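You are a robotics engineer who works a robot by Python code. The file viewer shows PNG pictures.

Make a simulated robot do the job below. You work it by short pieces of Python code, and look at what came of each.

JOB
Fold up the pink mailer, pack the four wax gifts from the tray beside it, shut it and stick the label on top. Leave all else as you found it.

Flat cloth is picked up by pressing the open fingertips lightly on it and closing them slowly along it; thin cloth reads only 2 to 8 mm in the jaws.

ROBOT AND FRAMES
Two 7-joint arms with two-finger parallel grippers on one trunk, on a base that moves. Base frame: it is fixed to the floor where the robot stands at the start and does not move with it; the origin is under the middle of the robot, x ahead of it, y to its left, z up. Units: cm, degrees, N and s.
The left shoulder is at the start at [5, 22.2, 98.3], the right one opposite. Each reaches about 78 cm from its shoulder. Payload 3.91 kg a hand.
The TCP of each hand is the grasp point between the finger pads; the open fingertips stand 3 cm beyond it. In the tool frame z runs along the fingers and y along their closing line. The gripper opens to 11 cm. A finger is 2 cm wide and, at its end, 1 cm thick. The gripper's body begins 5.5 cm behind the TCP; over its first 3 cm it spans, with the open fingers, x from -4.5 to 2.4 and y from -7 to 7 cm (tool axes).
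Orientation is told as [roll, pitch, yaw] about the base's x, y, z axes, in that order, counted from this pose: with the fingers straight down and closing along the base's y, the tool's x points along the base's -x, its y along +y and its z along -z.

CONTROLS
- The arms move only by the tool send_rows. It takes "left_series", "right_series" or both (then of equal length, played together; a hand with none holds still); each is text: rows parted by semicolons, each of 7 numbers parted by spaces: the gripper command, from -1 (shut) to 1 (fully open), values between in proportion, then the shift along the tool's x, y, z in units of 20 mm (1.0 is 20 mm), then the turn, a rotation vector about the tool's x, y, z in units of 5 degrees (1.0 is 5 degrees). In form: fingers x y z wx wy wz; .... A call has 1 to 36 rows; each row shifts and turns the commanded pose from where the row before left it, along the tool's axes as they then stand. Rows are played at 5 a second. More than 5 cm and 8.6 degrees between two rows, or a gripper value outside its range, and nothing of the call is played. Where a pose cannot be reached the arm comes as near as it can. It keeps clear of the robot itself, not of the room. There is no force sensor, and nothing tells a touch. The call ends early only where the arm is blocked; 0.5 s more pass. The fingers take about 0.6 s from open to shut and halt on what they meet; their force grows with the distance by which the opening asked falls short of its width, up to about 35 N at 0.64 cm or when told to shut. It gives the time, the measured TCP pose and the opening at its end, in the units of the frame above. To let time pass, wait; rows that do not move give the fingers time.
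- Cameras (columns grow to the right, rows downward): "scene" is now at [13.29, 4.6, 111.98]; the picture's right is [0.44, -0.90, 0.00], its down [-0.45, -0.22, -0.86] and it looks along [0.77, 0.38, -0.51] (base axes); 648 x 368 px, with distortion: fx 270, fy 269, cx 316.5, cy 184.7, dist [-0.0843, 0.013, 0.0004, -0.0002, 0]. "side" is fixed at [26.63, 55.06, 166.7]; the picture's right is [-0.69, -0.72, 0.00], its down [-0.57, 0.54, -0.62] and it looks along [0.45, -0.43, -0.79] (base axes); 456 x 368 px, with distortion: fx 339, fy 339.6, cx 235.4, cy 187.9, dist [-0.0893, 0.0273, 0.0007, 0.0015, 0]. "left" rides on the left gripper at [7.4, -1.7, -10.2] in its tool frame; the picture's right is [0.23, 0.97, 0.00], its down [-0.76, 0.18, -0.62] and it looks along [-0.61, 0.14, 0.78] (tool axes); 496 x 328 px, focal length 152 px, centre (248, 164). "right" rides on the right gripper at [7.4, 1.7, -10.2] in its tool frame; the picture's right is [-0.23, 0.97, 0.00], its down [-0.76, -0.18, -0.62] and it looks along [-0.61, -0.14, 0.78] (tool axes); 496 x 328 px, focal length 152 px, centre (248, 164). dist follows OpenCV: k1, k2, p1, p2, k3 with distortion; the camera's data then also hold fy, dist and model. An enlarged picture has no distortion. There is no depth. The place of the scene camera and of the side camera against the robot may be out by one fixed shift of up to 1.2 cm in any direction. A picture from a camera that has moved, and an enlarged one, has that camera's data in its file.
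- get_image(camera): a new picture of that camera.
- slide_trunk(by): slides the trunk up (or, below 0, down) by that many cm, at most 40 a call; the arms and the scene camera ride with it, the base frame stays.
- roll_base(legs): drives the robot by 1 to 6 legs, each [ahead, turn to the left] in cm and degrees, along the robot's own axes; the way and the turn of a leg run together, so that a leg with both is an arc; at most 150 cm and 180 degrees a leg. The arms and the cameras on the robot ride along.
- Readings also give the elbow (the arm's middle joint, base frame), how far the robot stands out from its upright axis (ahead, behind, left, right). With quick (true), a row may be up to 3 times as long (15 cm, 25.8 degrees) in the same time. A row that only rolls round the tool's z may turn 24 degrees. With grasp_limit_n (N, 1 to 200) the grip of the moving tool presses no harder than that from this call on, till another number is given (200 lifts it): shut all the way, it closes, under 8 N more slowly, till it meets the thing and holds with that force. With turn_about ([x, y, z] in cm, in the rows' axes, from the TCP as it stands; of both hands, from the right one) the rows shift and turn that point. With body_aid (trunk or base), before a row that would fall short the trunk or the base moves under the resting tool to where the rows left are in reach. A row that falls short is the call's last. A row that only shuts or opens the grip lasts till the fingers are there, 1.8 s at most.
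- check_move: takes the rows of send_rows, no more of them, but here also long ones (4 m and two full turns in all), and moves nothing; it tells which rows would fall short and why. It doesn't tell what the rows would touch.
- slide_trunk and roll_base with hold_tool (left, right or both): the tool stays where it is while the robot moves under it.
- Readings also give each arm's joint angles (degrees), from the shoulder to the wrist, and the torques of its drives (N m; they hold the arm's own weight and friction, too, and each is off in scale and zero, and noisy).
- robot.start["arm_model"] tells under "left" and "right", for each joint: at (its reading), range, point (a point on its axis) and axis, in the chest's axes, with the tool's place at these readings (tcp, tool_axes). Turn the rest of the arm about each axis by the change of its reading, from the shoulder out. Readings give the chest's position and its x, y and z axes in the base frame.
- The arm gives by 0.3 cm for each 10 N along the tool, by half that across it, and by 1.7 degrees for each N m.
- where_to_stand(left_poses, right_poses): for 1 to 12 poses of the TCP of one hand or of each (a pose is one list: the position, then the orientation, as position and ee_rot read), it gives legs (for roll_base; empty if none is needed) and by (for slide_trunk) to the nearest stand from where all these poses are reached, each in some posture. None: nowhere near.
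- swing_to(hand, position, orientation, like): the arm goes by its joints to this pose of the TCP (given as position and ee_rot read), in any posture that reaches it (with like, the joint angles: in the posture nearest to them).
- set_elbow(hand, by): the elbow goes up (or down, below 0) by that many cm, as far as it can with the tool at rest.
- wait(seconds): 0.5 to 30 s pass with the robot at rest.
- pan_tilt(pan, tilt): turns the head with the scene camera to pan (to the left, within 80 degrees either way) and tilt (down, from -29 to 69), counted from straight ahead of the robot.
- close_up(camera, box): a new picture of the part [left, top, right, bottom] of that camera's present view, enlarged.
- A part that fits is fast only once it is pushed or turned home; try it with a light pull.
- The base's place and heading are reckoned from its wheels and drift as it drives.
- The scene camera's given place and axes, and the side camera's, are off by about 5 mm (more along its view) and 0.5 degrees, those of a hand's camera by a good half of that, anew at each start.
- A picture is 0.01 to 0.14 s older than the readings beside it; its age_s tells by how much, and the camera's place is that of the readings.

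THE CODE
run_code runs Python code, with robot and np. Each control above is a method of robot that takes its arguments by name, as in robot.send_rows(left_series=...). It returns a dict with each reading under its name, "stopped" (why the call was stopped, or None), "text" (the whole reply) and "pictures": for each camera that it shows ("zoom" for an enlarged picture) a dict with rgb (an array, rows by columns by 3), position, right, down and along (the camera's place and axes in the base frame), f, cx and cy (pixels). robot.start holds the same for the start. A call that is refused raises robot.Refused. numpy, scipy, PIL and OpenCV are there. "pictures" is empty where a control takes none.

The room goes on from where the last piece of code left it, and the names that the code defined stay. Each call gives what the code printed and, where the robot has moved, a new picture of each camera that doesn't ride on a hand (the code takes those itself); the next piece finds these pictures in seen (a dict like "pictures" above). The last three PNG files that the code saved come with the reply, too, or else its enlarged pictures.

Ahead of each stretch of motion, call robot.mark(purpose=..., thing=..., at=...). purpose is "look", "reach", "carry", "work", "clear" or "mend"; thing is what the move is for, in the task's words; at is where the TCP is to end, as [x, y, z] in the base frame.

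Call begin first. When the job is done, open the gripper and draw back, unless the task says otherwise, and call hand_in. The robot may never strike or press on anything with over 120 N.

Request:
begin()

```text
The code runs in /workdir/runs/start0.
t: 0.0
left_position: [37.13, 44.37, 100.77]
left_ee_rot: [0.0, 0.0, 0.0]
left_opening: 10.99
left_joint angles: [-7.5, 121.1, 19.6, 89.1, 121.1, -99.8, 9.3]
left_joint torques: [6.93, 9.26, 4.76, -2.61, -0.01, 0.02, -0.03]
left_elbow: [8.76, 47.18, 114.01]
right_position: [40.35, 1.11, 98.43]
right_ee_rot: [-0.1, -0.1, 0.0]
right_opening: 10.98
right_joint angles: [104.8, 8.6, -72.0, 83.3, -76.9, 111.2, -100.5]
right_joint torques: [13.6, -0.13, 5.49, -2.13, 0.06, 0.1, -0.03]
right_elbow: [33.73, -24.76, 106.57]
trunk travel left (down, up): [-22.5, 25.7]
robot x, y, heading: [-0.02, 0.02, -0.2]
stands out: [44.8, 29.3, 53.9, 31.3]
chest position: [-0.01, -0.07, 98.28]
chest axes: [[1.0, 0.0, 0.0], [0.0, 1.0, 0.0], [0.0, 0.0, 1.0]]
head pan, tilt: [26.3, 30.4]
at 0 s; pictures: scene, side
```

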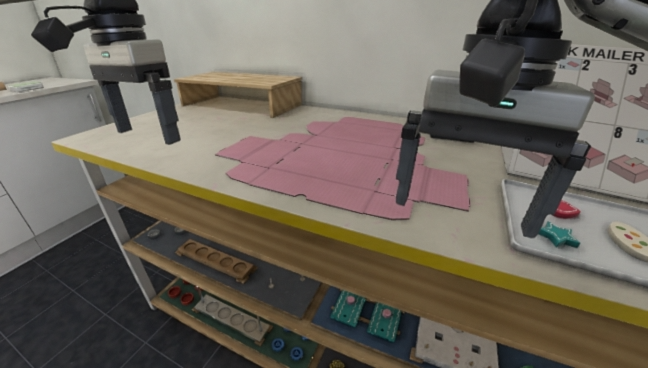

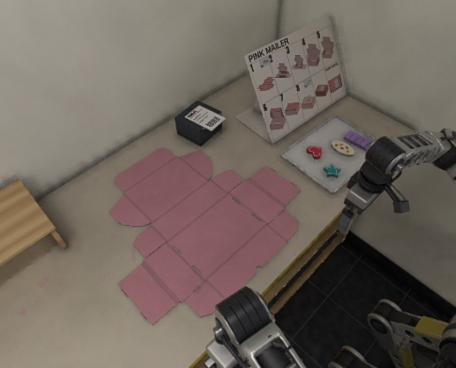

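```python
import os, json
from PIL import Image
print(os.getcwd())
print(robot.start.keys())
def save(p,name):
    Image.fromarray(p['rgb']).save(name)
r=robot.close_up(camera='side',box=[240,10,355,145]); p=r['pictures']['zoom']; save(p,'board.png'); print(p['rgb'].shape, {k:v for k,v in p.items() if k!='rgb'})
r=robot.close_up(camera='side',box=[100,135,310,330]); p=r['pictures']['zoom']; save(p,'blank.png'); print(p['rgb'].shape, {k:v for k,v in p.items() if k!='rgb'})
r=robot.close_up(camera='scene',box=[490,30,648,200]); p=r['pictures']['zoom']; save(p,'board2.png')
print(robot.start['arm_model'])
for k,v in robot.start['pictures'].items(): print(k,{a:b for a,b in v.items() if a!='rgb'})
```

```text
/workdir/runs/start0
dict_keys(['stopped', 'text', 't', 'left_position', 'left_ee_rot', 'left_opening', 'left_joint angles', 'left_joint torques', 'left_elbow', 'right_position', 'right_ee_rot', 'right_opening', 'right_joint angles', 'right_joint torques', 'right_elbow', 'trunk travel left (down, up)', 'robot x, y, heading', 'stands out', 'chest position', 'chest axes', 'head pan, tilt', 'pictures', 'arm_model'])
(373, 456, 3) {'position': array([ 26.63,  55.06, 166.7 ]), 'right': array([-0.6897, -0.7241,  0.    ]), 'down': array([-0.5691,  0.5421, -0.6182]), 'along': array([ 0.4477, -0.4264, -0.786 ]), 'f': 897.1, 'cx': 58.6, 'cy': 485.9, 'age_s': 0.03}
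(373, 456, 3) {'position': array([ 26.63,  55.06, 166.7 ]), 'right': array([-0.6897, -0.7241,  0.    ]), 'down': array([-0.5691,  0.5421, -0.6182]), 'along': array([ 0.4477, -0.4264, -0.786 ]), 'f': 631.9, 'cx': 287.3, 'cy': 100.3, 'age_s': 0.03}
{'left': {'at': [-7.45, 121.12, 19.56, 89.07, 121.14, -99.8, 9.29], 'range': [[-66.0, 170.0], [-23.0, 147.0], [-147.0, 147.0], [2.0, 144.0], [-164.0, 164.0], [-115.0, 115.0], [-172.0, 172.0]], 'point': [[5.0, 15.78, 0.0], [5.0, 22.22, 0.0], [5.6, 29.87, 4.58], [8.94, 47.36, 15.57], [18.0, 47.61, 18.16], [37.05, 44.49, 21.5], [37.05, 44.49, 16.0]], 'axis': [[0.0, -1.0, 0.0], [0.9916, 0.0, -0.1297], [-0.067, -0.8561, -0.5124], [0.2273, 0.487, -0.8433], [-0.9725, 0.159, -0.1703], [-0.1614, -0.9869, -0.0001], [-0.0002, -0.0001, 1.0]], 'slides': [False, False, False, False, False, False, False], 'tcp': [37.05, 44.5, 2.5], 'tool_axes': [[-1.0, -0.0001, -0.0002], [-0.0001, 1.0, 0.0001], [0.0002, 0.0001, -1.0]]}, 'right': {'at': [104.81, 8.62, -72.01, 83.32, -76.85, 111.22, -100.48], 'range': [[-66.0, 170.0], [-23.0, 147.0], [-147.0, 147.0], [2.0, 144.0], [-164.0, 164.0], [-115.0, 115.0], [-172.0, 172.0]], 'point': [[5.0, -15.78, 0.0], [5.0, -22.22, 0.0], [13.53, -23.56, 2.26], [33.56, -24.8, 8.19], [37.01, -16.87, 11.95], [40.34, 1.08, 19.05], [40.34, 1.08, 13.55]], 'axis': [[0.0, -1.0, 0.0], [0.2557, 0.0, -0.9668], [0.9558, -0.1499, 0.2528], [-0.2879, -0.3053, 0.9077], [0.1697, 0.9166, 0.3621], [-0.9833, 0.1821, -0.0001], [0.0001, 0.0001, -1.0]], 'slides': [False, False, False, False, False, False, False], 'tcp': [40.34, 1.08, 0.05], 'tool_axes': [[-1.0, 0.0002, -0.0001], [0.0002, 1.0, 0.0001], [0.0001, 0.0001, -1.0]]}}
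scene {'position': array([ 13.29,   4.6 , 111.98]), 'right': array([ 0.4437, -0.8962,  0.    ]), 'down': array([-0.4529, -0.2242, -0.8629]), 'along': array([ 0.7733,  0.3829, -0.5054]), 'f': 270.0, 'cx': 316.5, 'cy': 184.7, 'fy': 269.0, 'dist': array([-0.0843,  0.013 ,  0.0004, -0.0002,  0.    ]), 'model': 'radial', 'age_s': 0.039}
right {'position': array([ 32.96,   2.78, 108.62]), 'right': array([2.296e-01, 9.733e-01, 9.000e-04]), 'down': array([ 0.7609, -0.1801,  0.6233]), 'along': array([ 0.6069, -0.1424, -0.7819]), 'f': 152.3, 'cx': 248.0, 'cy': 164.0, 'age_s': 0.04}
left {'position': array([ 29.61,  42.77, 110.92]), 'right': array([-2.259e-01,  9.741e-01, -1.000e-04]), 'down': array([0.7609, 0.1765, 0.6243]), 'along': array([ 0.6082,  0.141 , -0.7812]), 'f': 152.3, 'cx': 248.0, 'cy': 164.0, 'age_s': 0.052}
side {'position': array([ 26.63,  55.06, 166.7 ]), 'right': array([-0.6897, -0.7241,  0.    ]), 'down': array([-0.5691,  0.5421, -0.6182]), 'along': array([ 0.4477, -0.4264, -0.786 ]), 'f': 339.0, 'cx': 235.4, 'cy': 187.9, 'fy': 339.6, 'dist': array([-0.0893,  0.0273,  0.0007,  0.0015,  0.    ]), 'model': 'radial', 'age_s': 0.03}
at 0 s; pictures: board.png, blank.png, board2.png
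```

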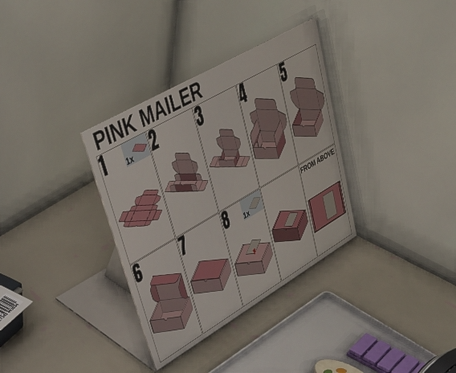

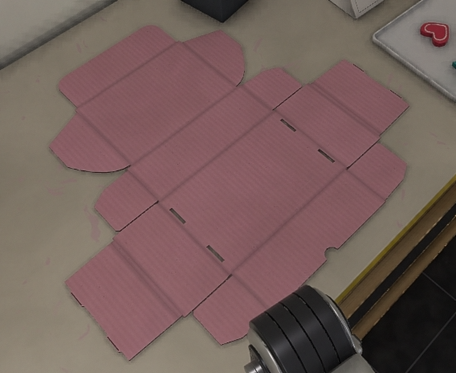

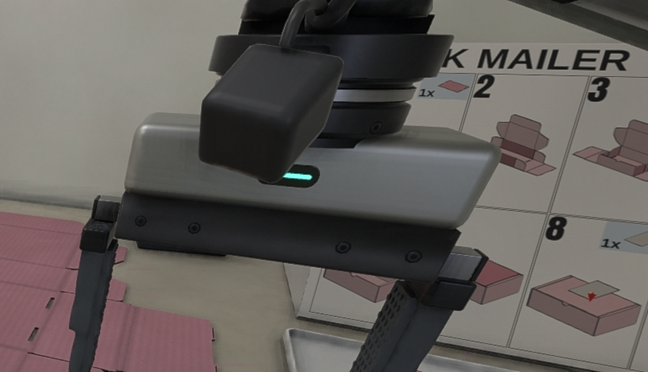

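```python
import cv2
def zoom(cam,box,name=None,scale=2):
    r=robot.close_up(camera=cam,box=box); p=r['pictures']['zoom']
    if name:
        im=Image.fromarray(p['rgb']); im=im.resize((im.width*scale,im.height*scale),Image.LANCZOS); im.save(name)
    return p
zoom('side',[255,45,310,95],'b1.png')
zoom('side',[290,25,345,75],'b2.png')
zoom('side',[265,82,345,135],'b3.png')
```

```text
at 0 s; pictures: b1.png, b2.png, b3.png
```

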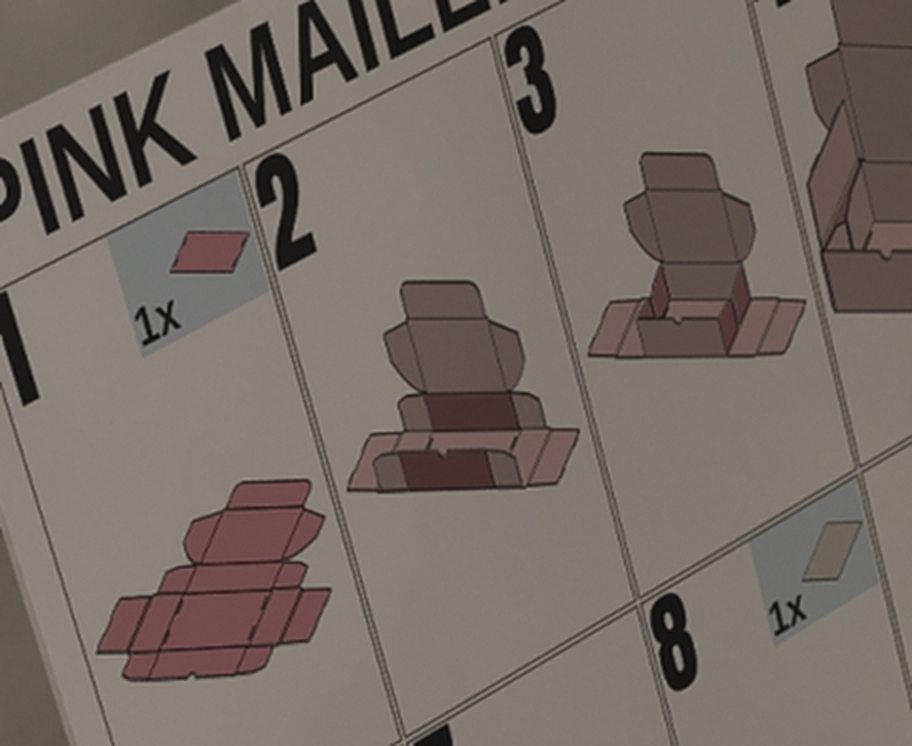

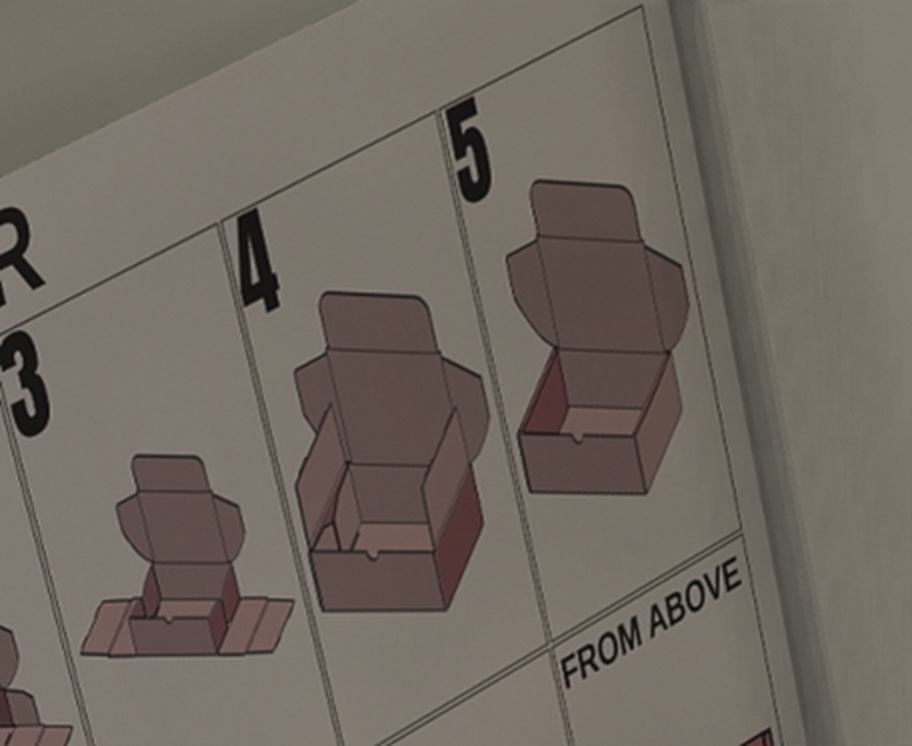

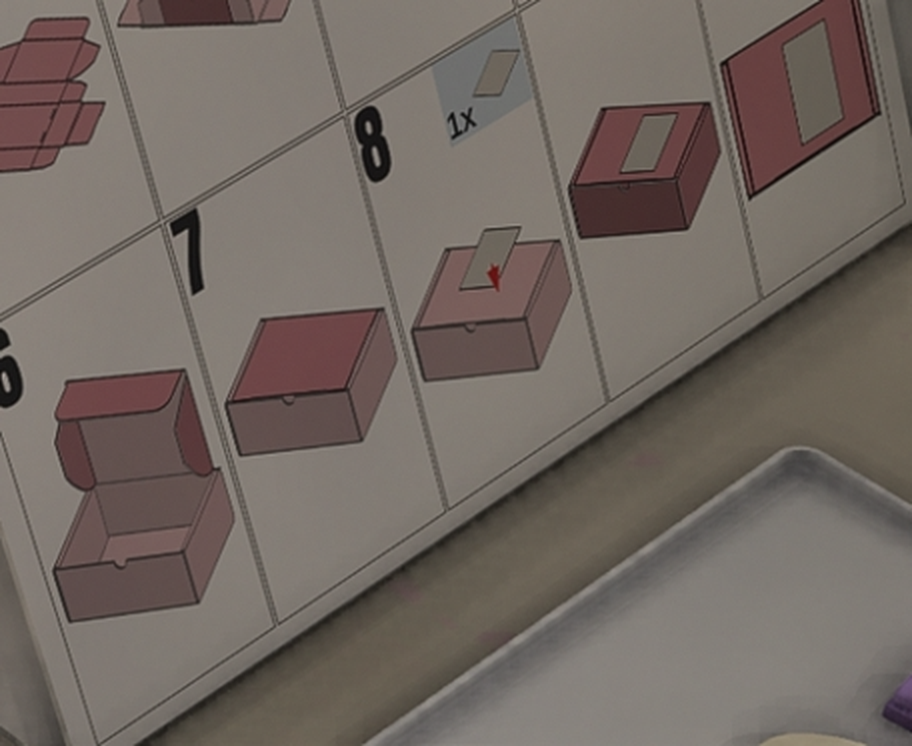

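```python
def img(cam,name=None,scale=2):
    r=robot.get_image(camera=cam); p=r['pictures'][cam]
    if name:
        im=Image.fromarray(p['rgb']); im=im.resize((im.width*scale,im.height*scale),Image.LANCZOS); im.save(name)
    return p
L0=img('left','l.png'); R0=img('right','r.png'); S0=img('side','s.png'); C0=img('scene')
```

```text
at 0 s; pictures: l.png, r.png, s.png
```

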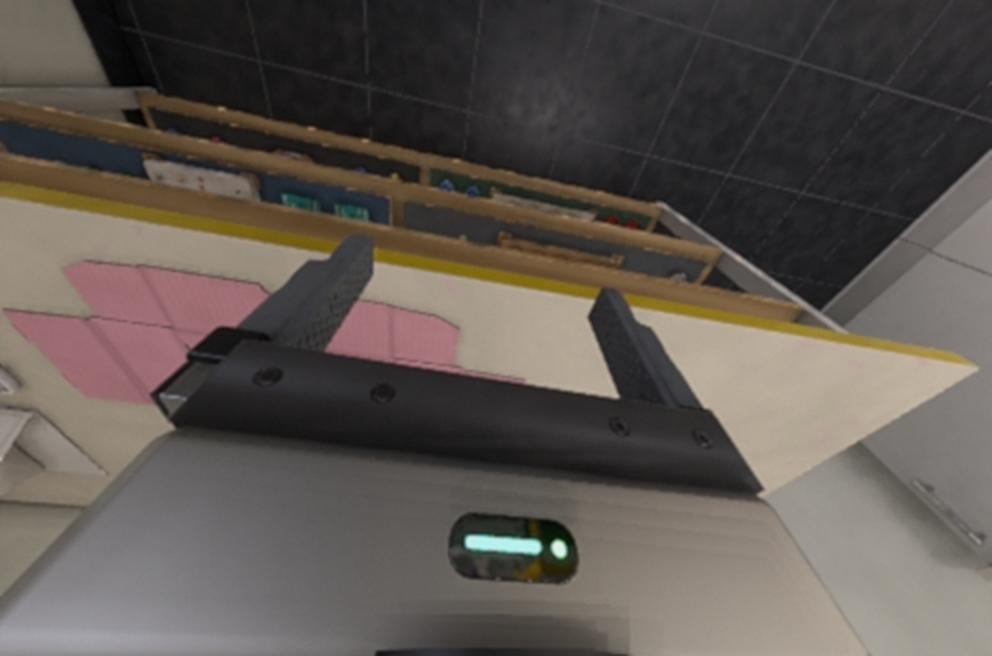

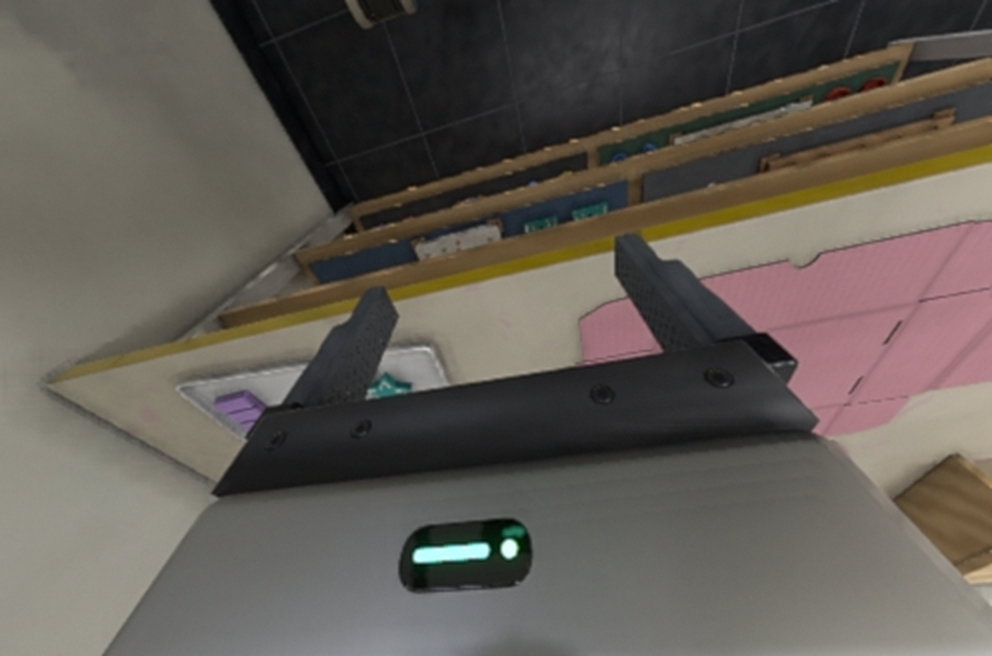

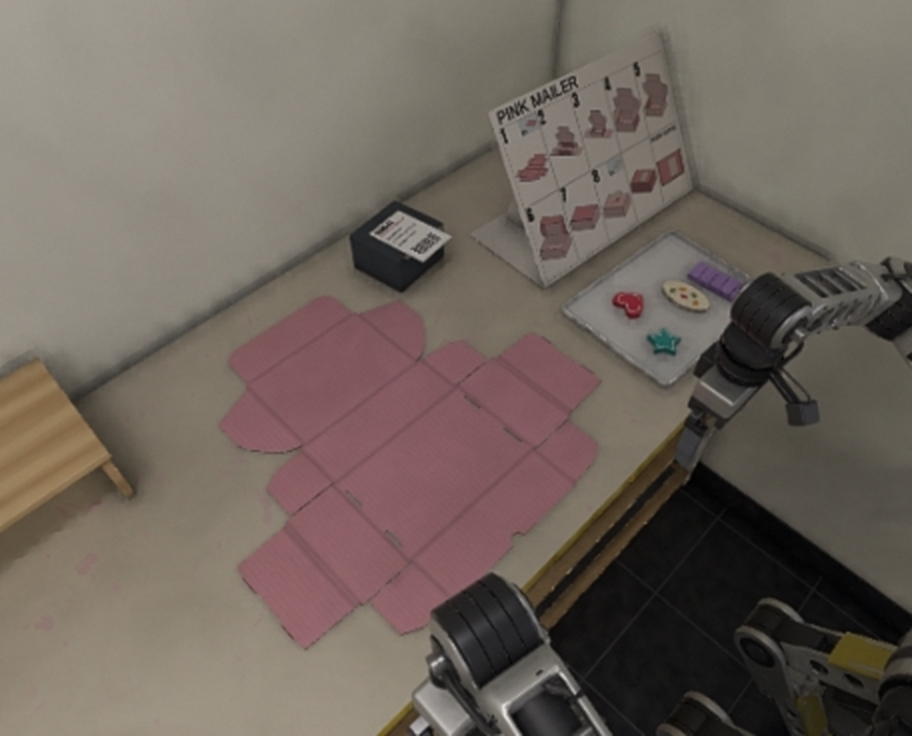

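```python
Zs1=zoom('side',[110,235,230,330],'z1.png')
Zs2=zoom('side',[205,155,310,245],'z2.png')
Zc1=zoom('scene',[205,105,345,205],'z3.png',scale=2)
for p in (Zs1,Zs2,Zc1): print(p['rgb'].shape,p['f'],p['cx'],p['cy'])
```

```text
(373, 456, 3) 1250.4 475.9 -169.4
(373, 456, 3) 1398.0 136.3 136.1
(372, 648, 3) 980.7 478.7 297.0
at 0 s; pictures: z1.png, z2.png, z3.png
```

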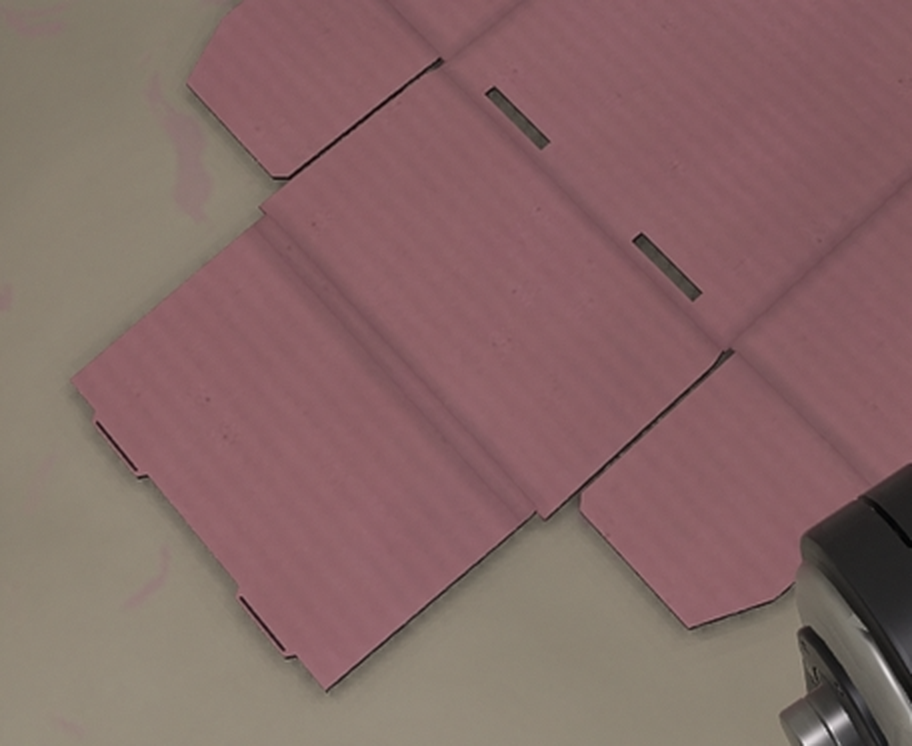

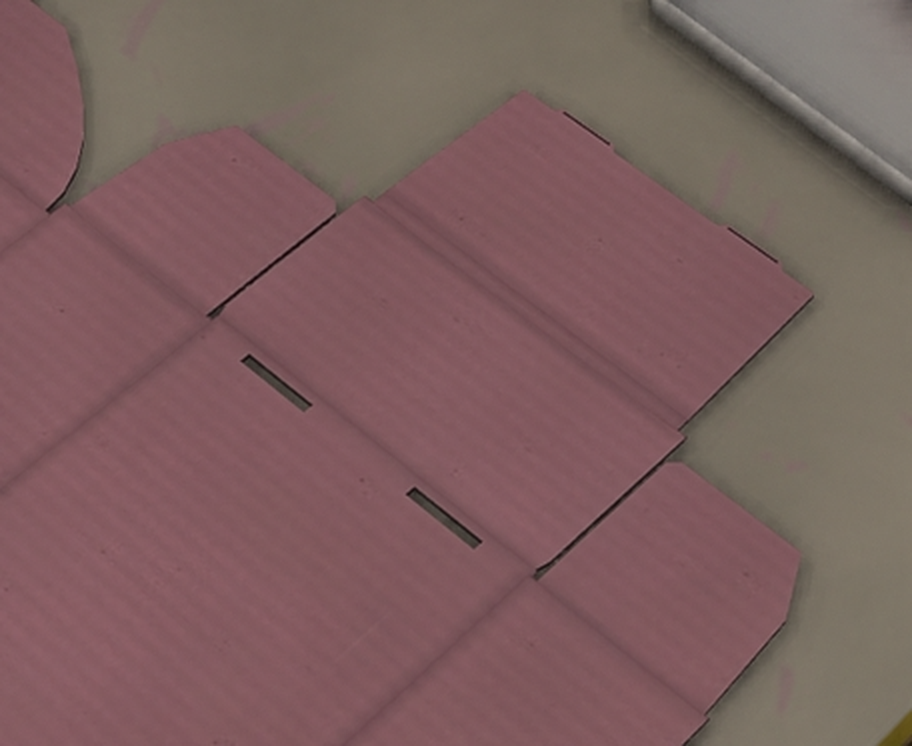

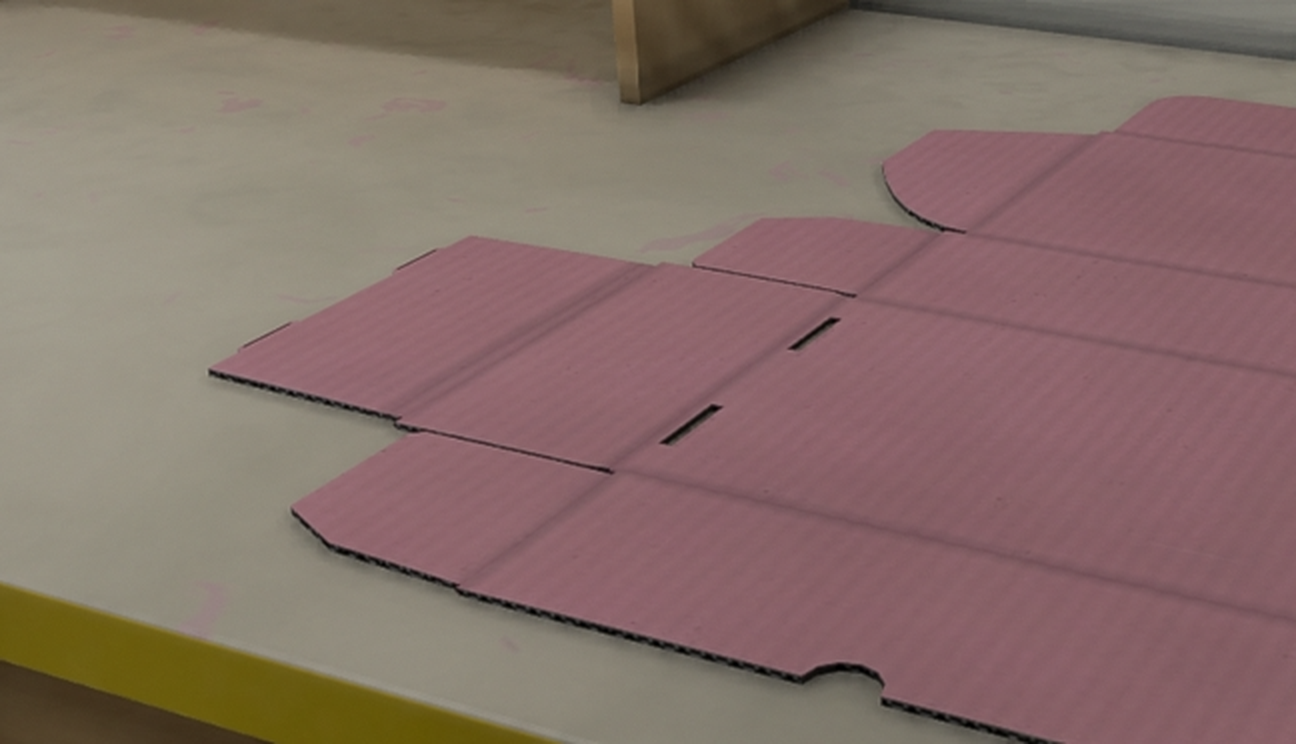

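```python
def ray(p,u,v):
    if 'dist' in p and p.get('dist') is not None:
        K=np.array([[p['f'],0,p['cx']],[0,p.get('fy',p['f']),p['cy']],[0,0,1]])
        x,y=cv2.undistortPoints(np.array([[[u,v]]],float),K,np.array(p['dist'],float))[0,0]
    else:
        x=(u-p['cx'])/p['f']; y=(v-p['cy'])/p['f']
    d=x*np.array(p['right'])+y*np.array(p['down'])+np.array(p['along'])
    return np.array(p['position'],float),d/np.linalg.norm(d)
def tri(*obs):
    A=np.zeros((3,3));b=np.zeros(3);rs=[]
    for p,u,v in obs:
        o,d=ray(p,u,v);M=np.eye(3)-np.outer(d,d);A+=M;b+=M@o;rs.append((o,M))
    X=np.linalg.solve(A,b)
    return X,[round(float(np.linalg.norm(M@(X-o))),2) for o,M in rs]
def onz(p,u,v,z):
    o,d=ray(p,u,v);return o+d*(z-o[2])/d[2]
def proj(p,X):
    X=np.array(X,float)-p['position']
    c=np.array([X@p['right'],X@p['down'],X@p['along']])
    x,y=c[0]/c[2],c[1]/c[2]
    if 'dist' in p and p.get('dist') is not None:
        k1,k2,p1,p2,k3=p['dist'];r2=x*x+y*y;g=1+k1*r2+k2*r2*r2
        x,y=x*g+2*p1*x*y+p2*(r2+2*x*x),y*g+p1*(r2+2*y*y)+2*p2*x*y
    return np.array([p['f']*x+p['cx'],p.get('fy',p['f'])*y+p['cy']])
np.set_printoptions(precision=2,suppress=True,linewidth=160)
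h=lambda u,v:((u+.5)/2-.5,(v+.5)/2-.5)
pairs={'Lflap near':((328,688),(209,370)),'Lflap far':((71,380),(471,236)),'floor NL':((730,350),(612,470)),'floor FL':((441,61),(855,296)),
'front ear tip':((689,626),(292,510)),'back ear':((188,85),(760,219)),'slot near':((667,267),(691,424)),'slot far':((518,118),(814,334)),'wall near':((545,517),(394,423))}
for k,(a,b) in pairs.items(): print(k,*tri((Zs1,*h(*a)),(Zc1,*h(*b))))
Zc2=zoom('scene',[345,140,485,230],'z1.png')
Zs3=zoom('side',[100,140,225,240],'z2.png')
Zs4=zoom('side',[165,90,240,155],'z3.png')
for p in (Zc2,Zs3,Zs4): print(p['rgb'].shape,p['f'],p['cx'],p['cy'])
```

```text
Lflap near [56.44 53.46 85.53] [0.38, 0.38]
Lflap far [70.76 53.97 85.45] [0.36, 0.36]
floor NL [56.28 37.21 85.48] [0.33, 0.33]
floor FL [72.16 37.65 85.32] [0.31, 0.31]
front ear tip [50.16 44.08 85.43] [0.38, 0.38]
back ear [77.63 44.97 85.39] [0.36, 0.36]
slot near [60.08 36.85 85.48] [0.34, 0.34]
slot far [68.26 37.08 85.42] [0.35, 0.35]
wall near [56.04 45.27 85.48] [0.39, 0.39]
(372, 648, 3) 1072.2 -79.7 185.0
(373, 456, 3) 1212.9 493.1 178.7
(373, 456, 3) 1911.0 415.9 557.7
at 0 s; pictures: z1.png, z2.png, z3.png
```

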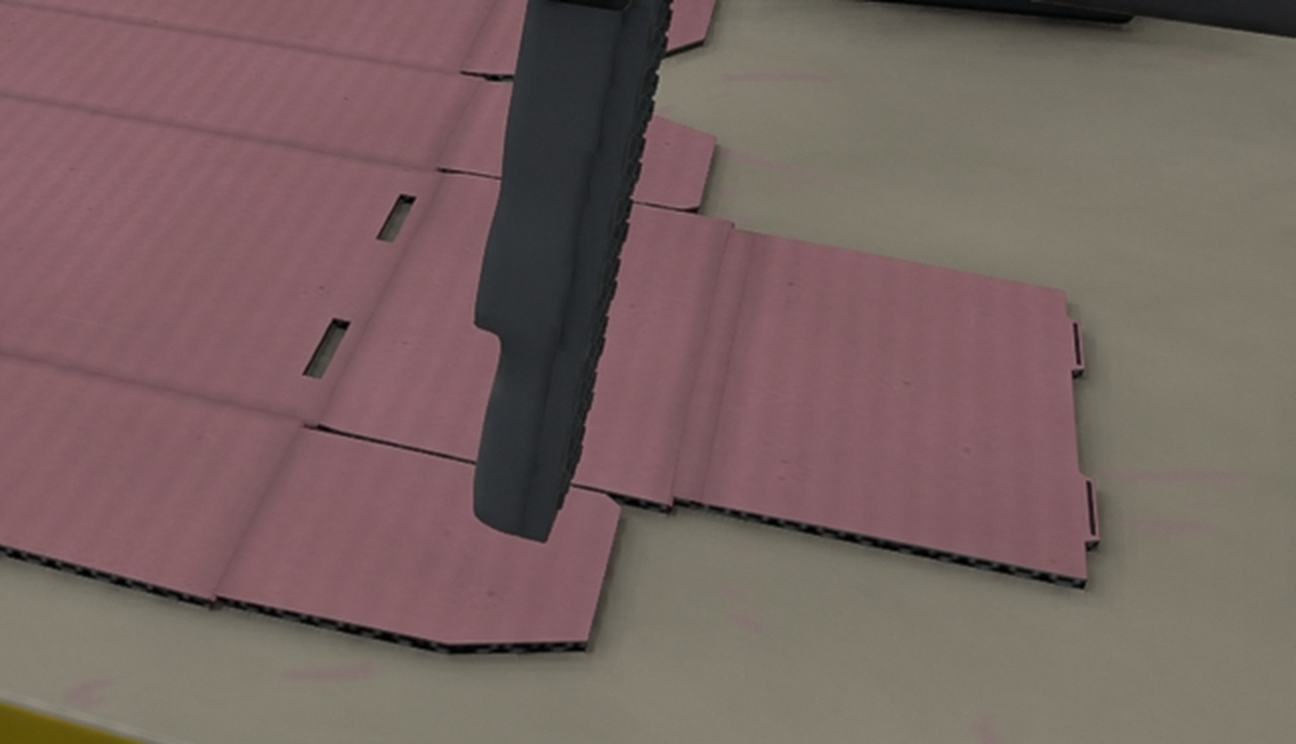

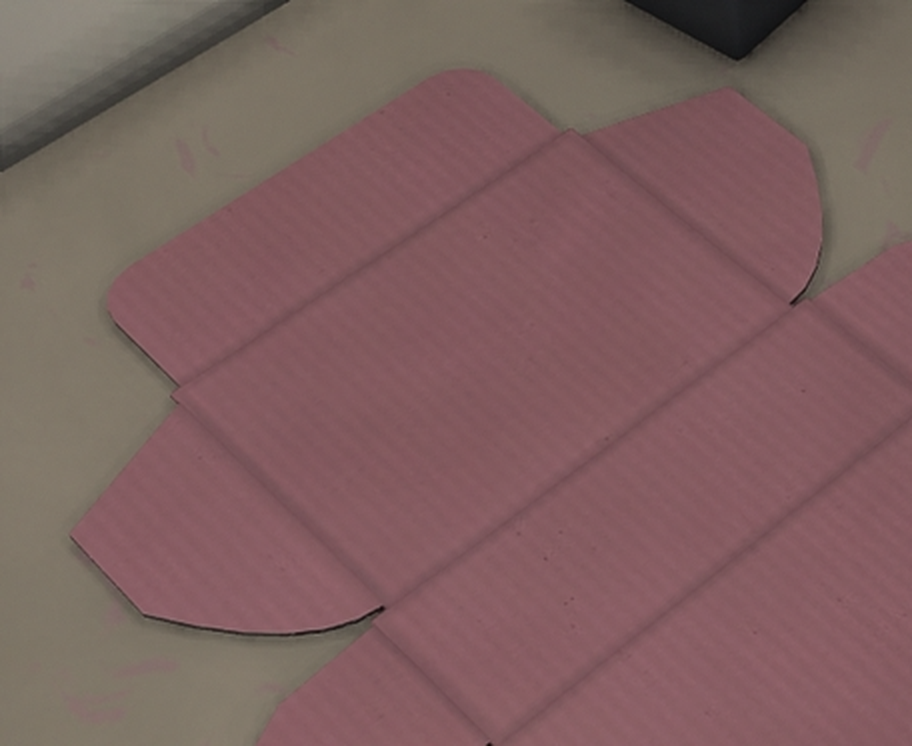

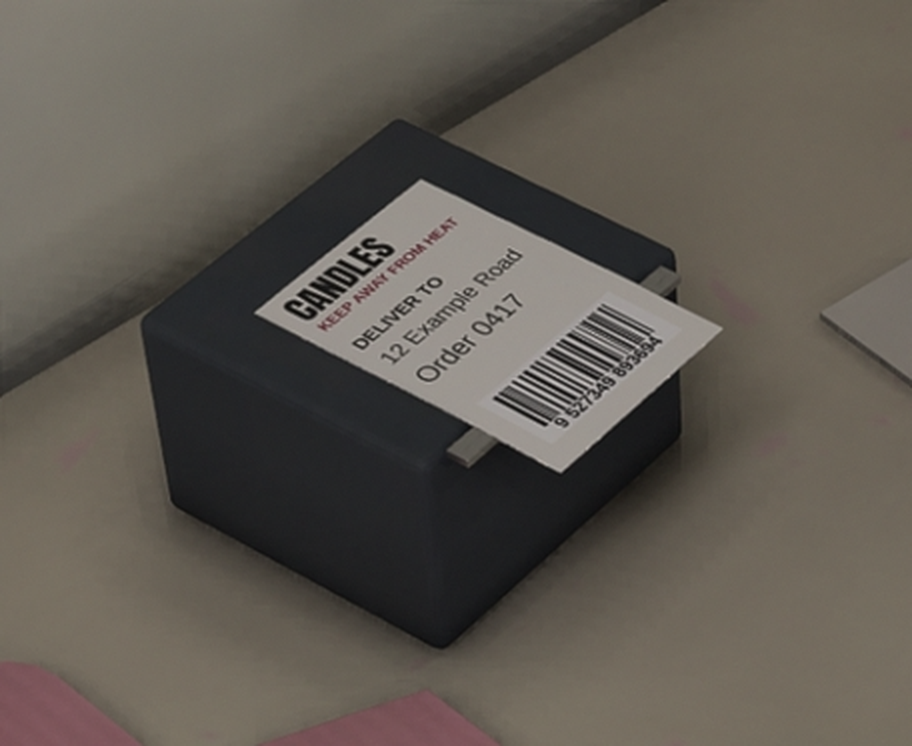

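```python
pairs={'Rflap near':((812,296),(1086,580)),'Rflap far':((524,91),(1065,290)),'floor NR':((536,575),(306,425)),'floor FR':((211,316),(439,170)),
'R front ear tip':((800,554),(587,641)),'R back ear':((236,126),(716,137)),'slot near':((444,517),(327,348)),'slot far':((277,382),(396,217)),'wall near':((686,437),(671,506))}
for k,(a,b) in pairs.items(): print(k,*tri((Zs2,*h(*a)),(Zc2,*h(*b))))
for k,a in {'lid FL':(172,397),'lid FR':(571,128),'lid NL':(385,608),'lid NR':(793,303),'wingL tip':(70,537),'wingL2':(143,613),'wingR tip':(731,87),'wingR2':(807,147),'tuckL':(130,268),'tuckR':(436,73),'tuck L side':(110,316),'tuck R side':(500,80),'back L':(374,623),'back R':(809,298)}.items(): print(k,onz(Zs3,*h(*a),85.4))
def projN(p,X):
    X=np.array(X,float)-p['position']
    cx_,cy_,cz=X@p['right'],X@p['down'],X@p['along']
    x,y=cx_/cz,cy_/cz
    if 'dist' in p and p.get('dist') is not None:
        k1,k2,p1,p2,k3=p['dist'];r2=x*x+y*y;g=1+k1*r2+k2*r2*r2
        x,y=x*g+2*p1*x*y+p2*(r2+2*x*x),y*g+p1*(r2+2*y*y)+2*p2*x*y
    return p['f']*x+p['cx'],p.get('fy',p['f'])*y+p['cy']
def top(p,z,xr,yr,s=10,name=None,grid=5):
    xs=np.arange(xr[1],xr[0],-1/s);ys=np.arange(yr[1],yr[0],-1/s)
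    Y,X=np.meshgrid(ys,xs);P=np.stack([X,Y,np.full_like(X,z)],-1)
    u,v=projN(p,P)
    im=cv2.remap(np.ascontiguousarray(p['rgb']),u.astype('f'),v.astype('f'),cv2.INTER_CUBIC)
    im=np.clip(im*1.35,0,255).astype('uint8')
    if grid:
        for x in range(int(np.ceil(xr[0]/grid))*grid,int(xr[1]),grid):
            r=int((xr[1]-x)*s);cv2.line(im,(0,r),(14,r),(255,255,0),1);cv2.putText(im,str(x),(15,r+4),0,.4,(255,255,0))
            for y in range(int(np.ceil(yr[0]/grid))*grid,int(yr[1]),grid): cv2.circle(im,(int((yr[1]-y)*s),r),1,(0,255,255),-1)
        for y in range(int(np.ceil(yr[0]/grid))*grid,int(yr[1]),grid):
            c=int((yr[1]-y)*s);cv2.line(im,(c,0),(c,10),(255,255,0),1);cv2.putText(im,str(y),(c-8,22),0,.4,(255,255,0))
    if name: Image.fromarray(im).save(name)
    return im
top(S0,85.4,(35,120),(-45,75),s=10,name='top.png');
zoom('side',[275,105,385,200],'z2.png');
```

```text
Rflap near [58.59 -2.79 84.99] [0.11, 0.11]
Rflap far [72.79 -2.36 85.12] [0.15, 0.15]
floor NR [57.12 13.72 85.28] [0.28, 0.28]
floor FR [72.96 14.17 85.21] [0.27, 0.27]
R front ear tip [51.58  6.36 85.12] [0.18, 0.18]
R back ear [79.13  7.15 85.17] [0.24, 0.24]
slot near [60.95 14.28 85.26] [0.26, 0.26]
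slot far [69.09 14.51 85.29] [0.27, 0.27]
wall near [57.51  5.52 85.12] [0.19, 0.19]
lid FL [95.08 37.24 85.4 ]
lid FR [95.91 15.53 85.4 ]
lid NL [80.22 36.8  85.4 ]
lid NR [80.93 14.95 85.4 ]
wingL tip [91.77 44.04 85.4 ]
wingL2 [86.6  43.83 85.4 ]
wingR tip [92.85  8.5  85.4 ]
wingR2 [87.5   8.44 85.4 ]
tuckL [102.53  34.74  85.4 ]
tuckR [103.11  17.94  85.4 ]
tuck L side [100.74  36.81  85.4 ]
tuck R side [100.67  16.04  85.4 ]
back L [79.94 37.51 85.4 ]
back R [80.67 14.26 85.4 ]
at 0 s; pictures: top.png, z2.png
```

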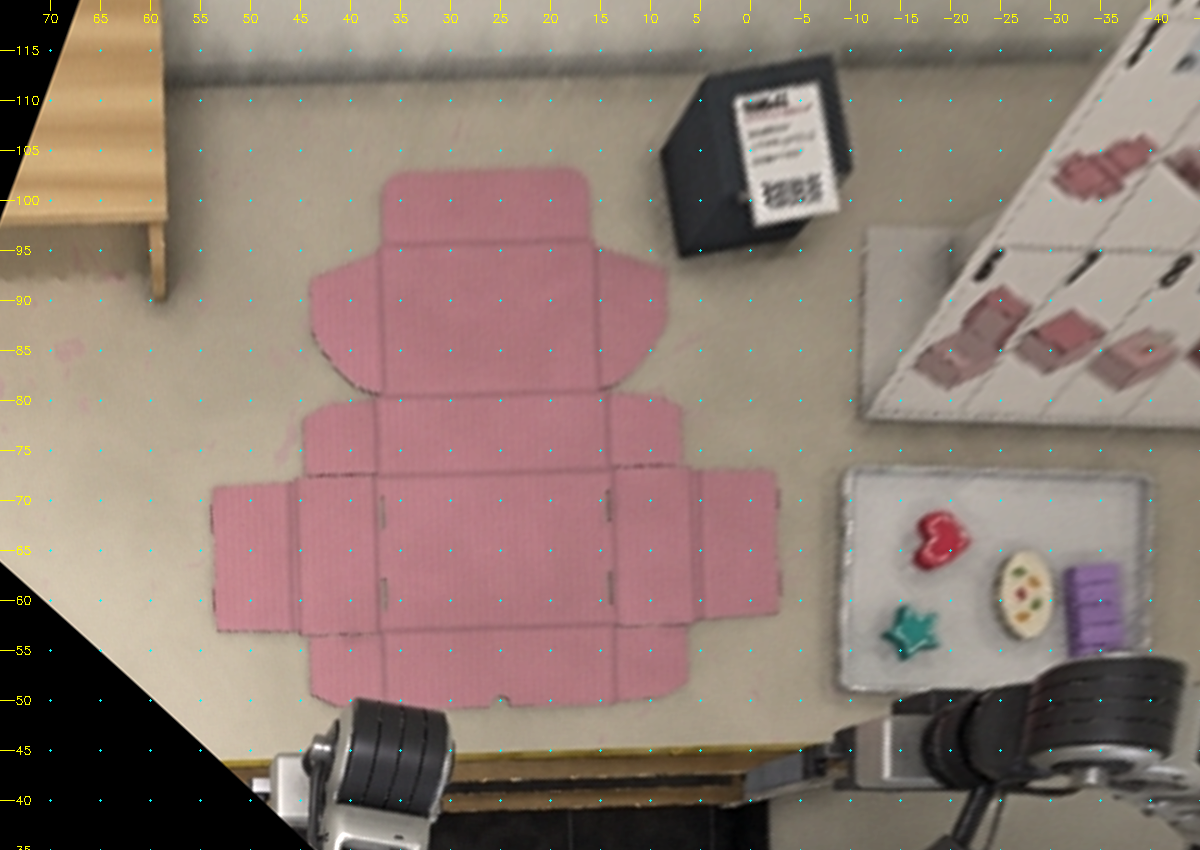

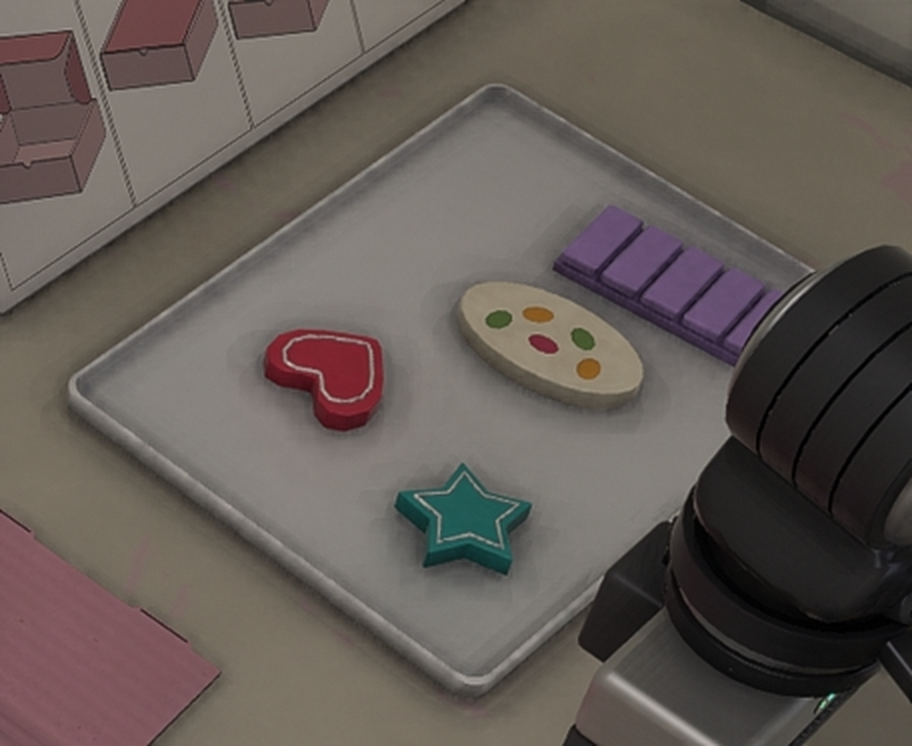

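```python
for u,v in [(175,10),(207,5),(190,13)]:
    print([onz(R0,u,v,z) for z in (0,8,15)])
# table edge and shelves
Zr=zoom('right',[120,0,300,120],'z1.png')
Zs=zoom('side',[270,220,456,368],'z2.png')
for u,v in [(54,143),(200,186),(400,236),(640,298)]: print('edge',onz(C0,u,v,85.0))
print(robot.where_to_stand(left_poses=[[50,55,88,0,0,0],[70,40,88,0,0,0]],right_poses=[[59,-35,88,0,0,0],[55,35,88,0,0,0],[90,0,92,0,-80,0]])['text'])
```

```text
[array([ 12.  , -30.04,   0.  ]), array([ 13.55, -27.62,   8.  ]), array([ 14.9 , -25.51,  15.  ])]
[array([ 14.06, -13.62,   0.  ]), array([ 15.45, -12.42,   8.  ]), array([ 16.67, -11.36,  15.  ])]
[array([ 14.73, -23.17,   0.  ]), array([ 16.08, -21.26,   8.  ]), array([ 17.25, -19.58,  15.  ])]
edge [ 41.9 107.1  85. ]
edge [43.82 45.61 85.  ]
edge [46.41  6.98 85.  ]
edge [ 47.44 -23.16  85.  ]
legs: [[0.0, 56.3], [27.04, 0.0], [0.0, -56.3]]
by: 0.0
at 0 s; pictures: scene, side, z1.png, z2.png
```

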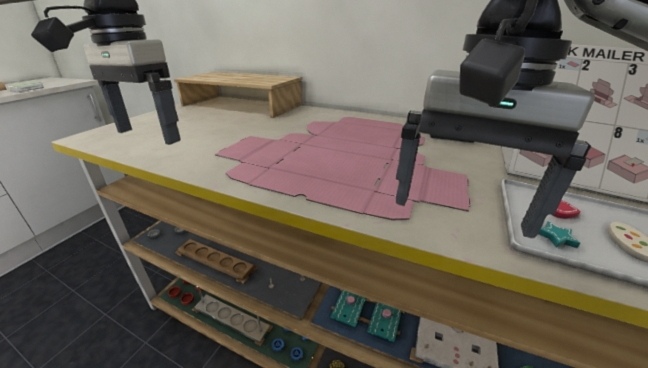

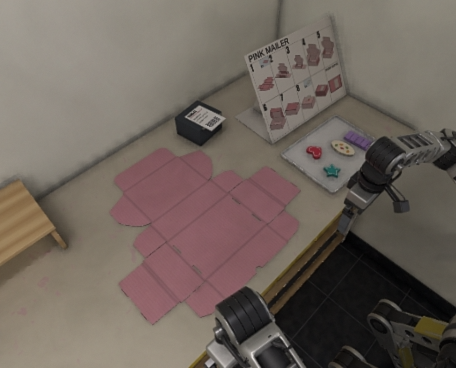

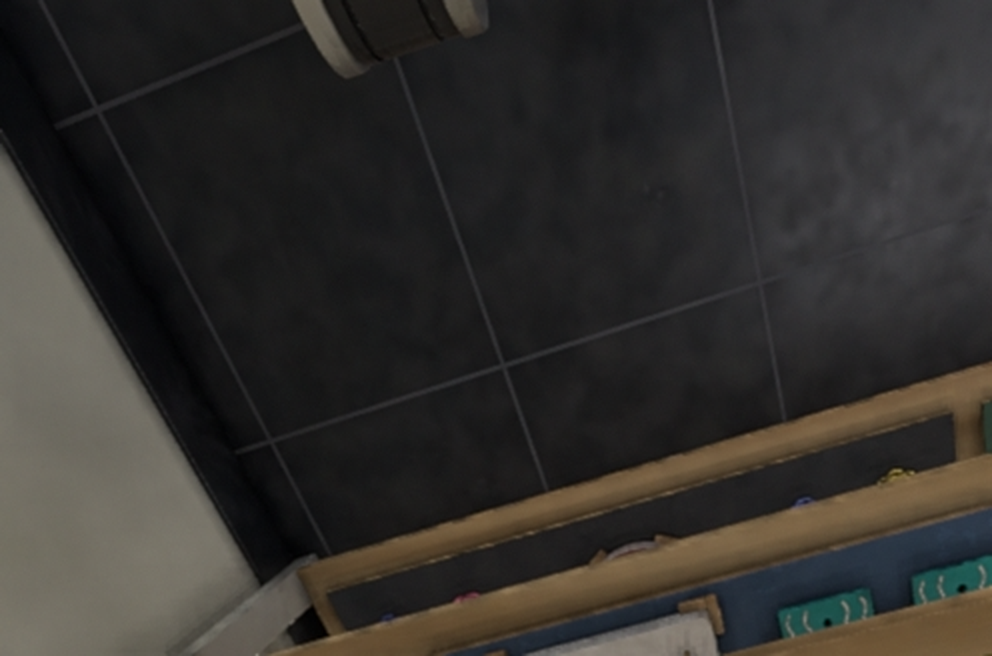

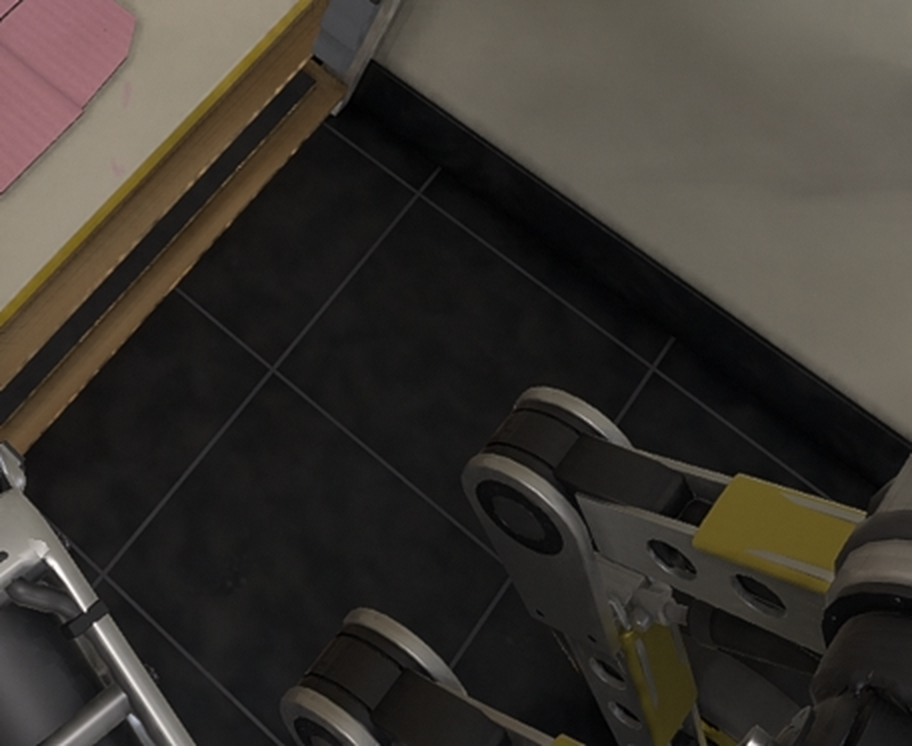

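```python
print('knee',tri((Zr,*h(415,52)),(Zs,*h(500,425))))
for z in (30,35,40,45,50): print(z,onz(Zr,*h(415,52),z),onz(Zs,*h(500,425),z))
print('low shelf corner',tri((Zr,*h(298,570)),(Zs,*h(343,92))))
print('tile',tri((Zr,*h(503,365)),(Zs,*h(273,370))), tri((Zr,*h(272,440)),(Zs,*h(418,192))))
# shelves left ends in scene and left camera
Zl=zoom('left',[300,80,496,200],'z1.png')
Zc=zoom('scene',[40,120,260,330],'z2.png')
```

```text
knee (array([ 21.03, -11.49,  41.34]), [0.28, 0.28])
30 [ 19.33 -13.77  30.  ] [ 20.25 -17.66  30.  ]
35 [ 20.2  -12.71  35.  ] [ 20.48 -15.    35.  ]
40 [ 21.07 -11.66  40.  ] [ 20.71 -12.34  40.  ]
45 [ 21.93 -10.61  45.  ] [20.95 -9.68 45.  ]
50 [22.8  -9.56 50.  ] [21.18 -7.02 50.  ]
low shelf corner (array([ 53.8 , -55.26,  -0.42]), [0.05, 0.05])
tile (array([ 39.02, -21.69,  -1.35]), [0.0, 0.0]) (array([ 39.83, -49.95,   0.54]), [0.14, 0.14])
at 0 s; pictures: z1.png, z2.png
```

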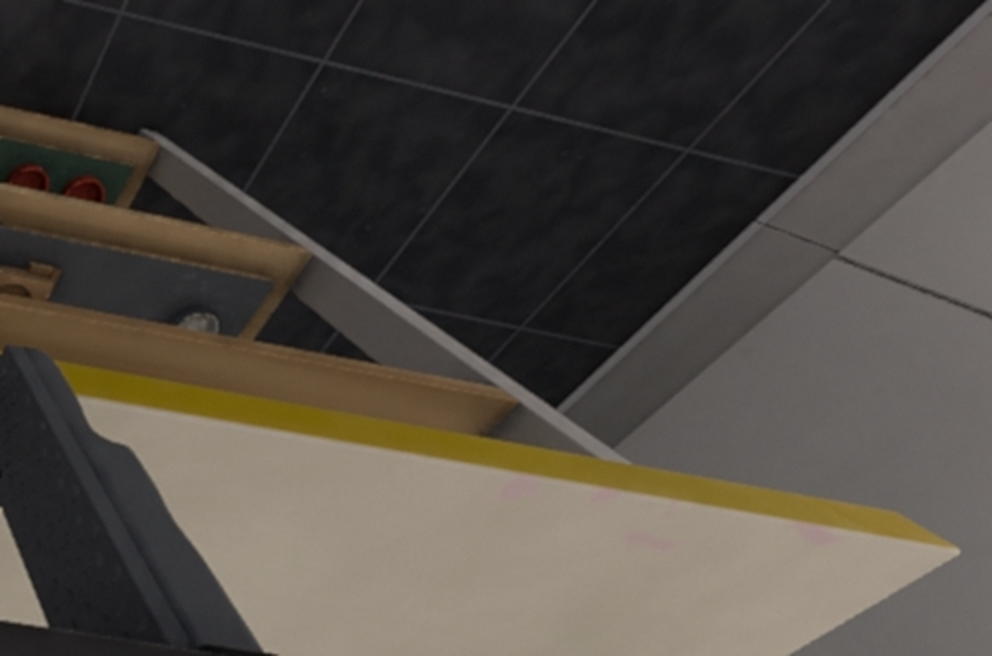

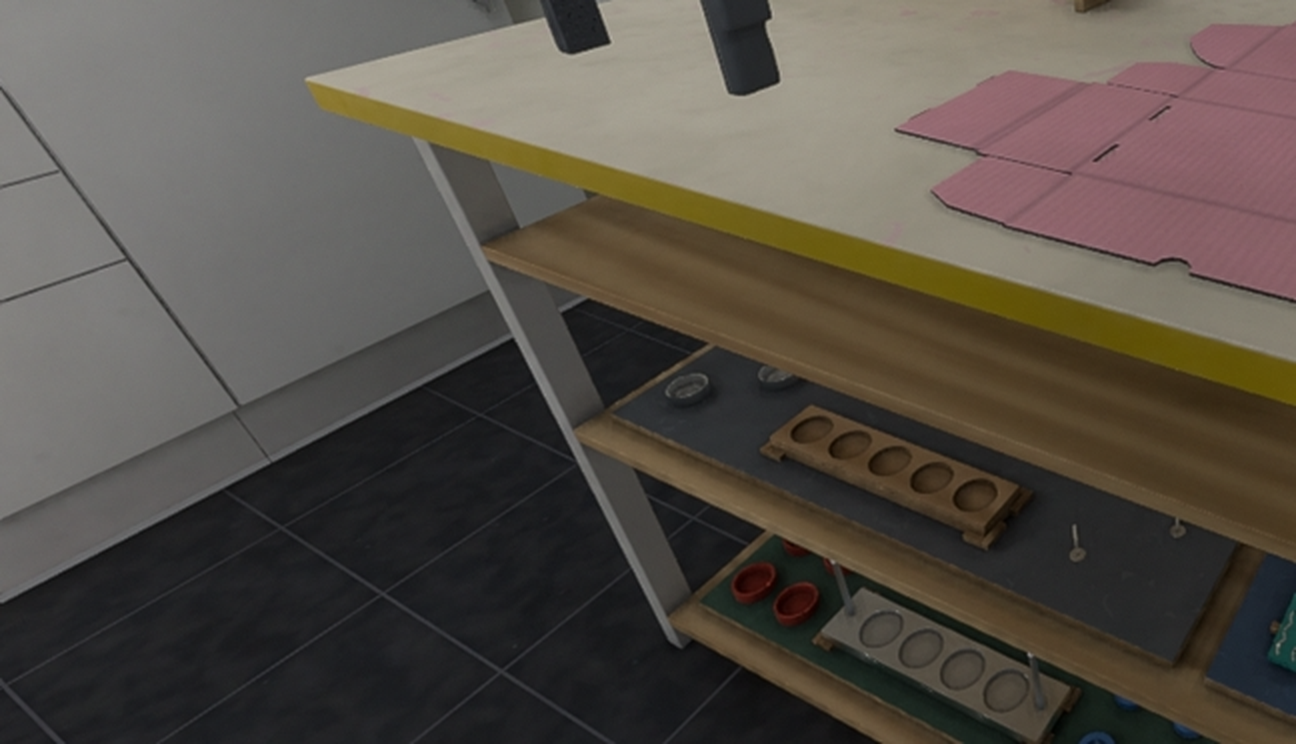

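```python
Zf1=zoom('scene',[500,170,590,245],'z1.png')
Zf2=zoom('scene',[370,160,470,225],'z2.png')
Zf3=zoom('scene',[100,100,200,150],'z3.png')
for p in (Zf1,Zf2,Zf3): print(p['rgb'].shape,p['f'],p['cx'],p['cy'])
```

```text
(372, 648, 3) 1218.1 -783.2 73.3
(372, 648, 3) 1493.8 -261.9 141.5
(372, 648, 3) 1559.9 1332.7 550.4
at 0 s; pictures: z1.png, z2.png, z3.png
```

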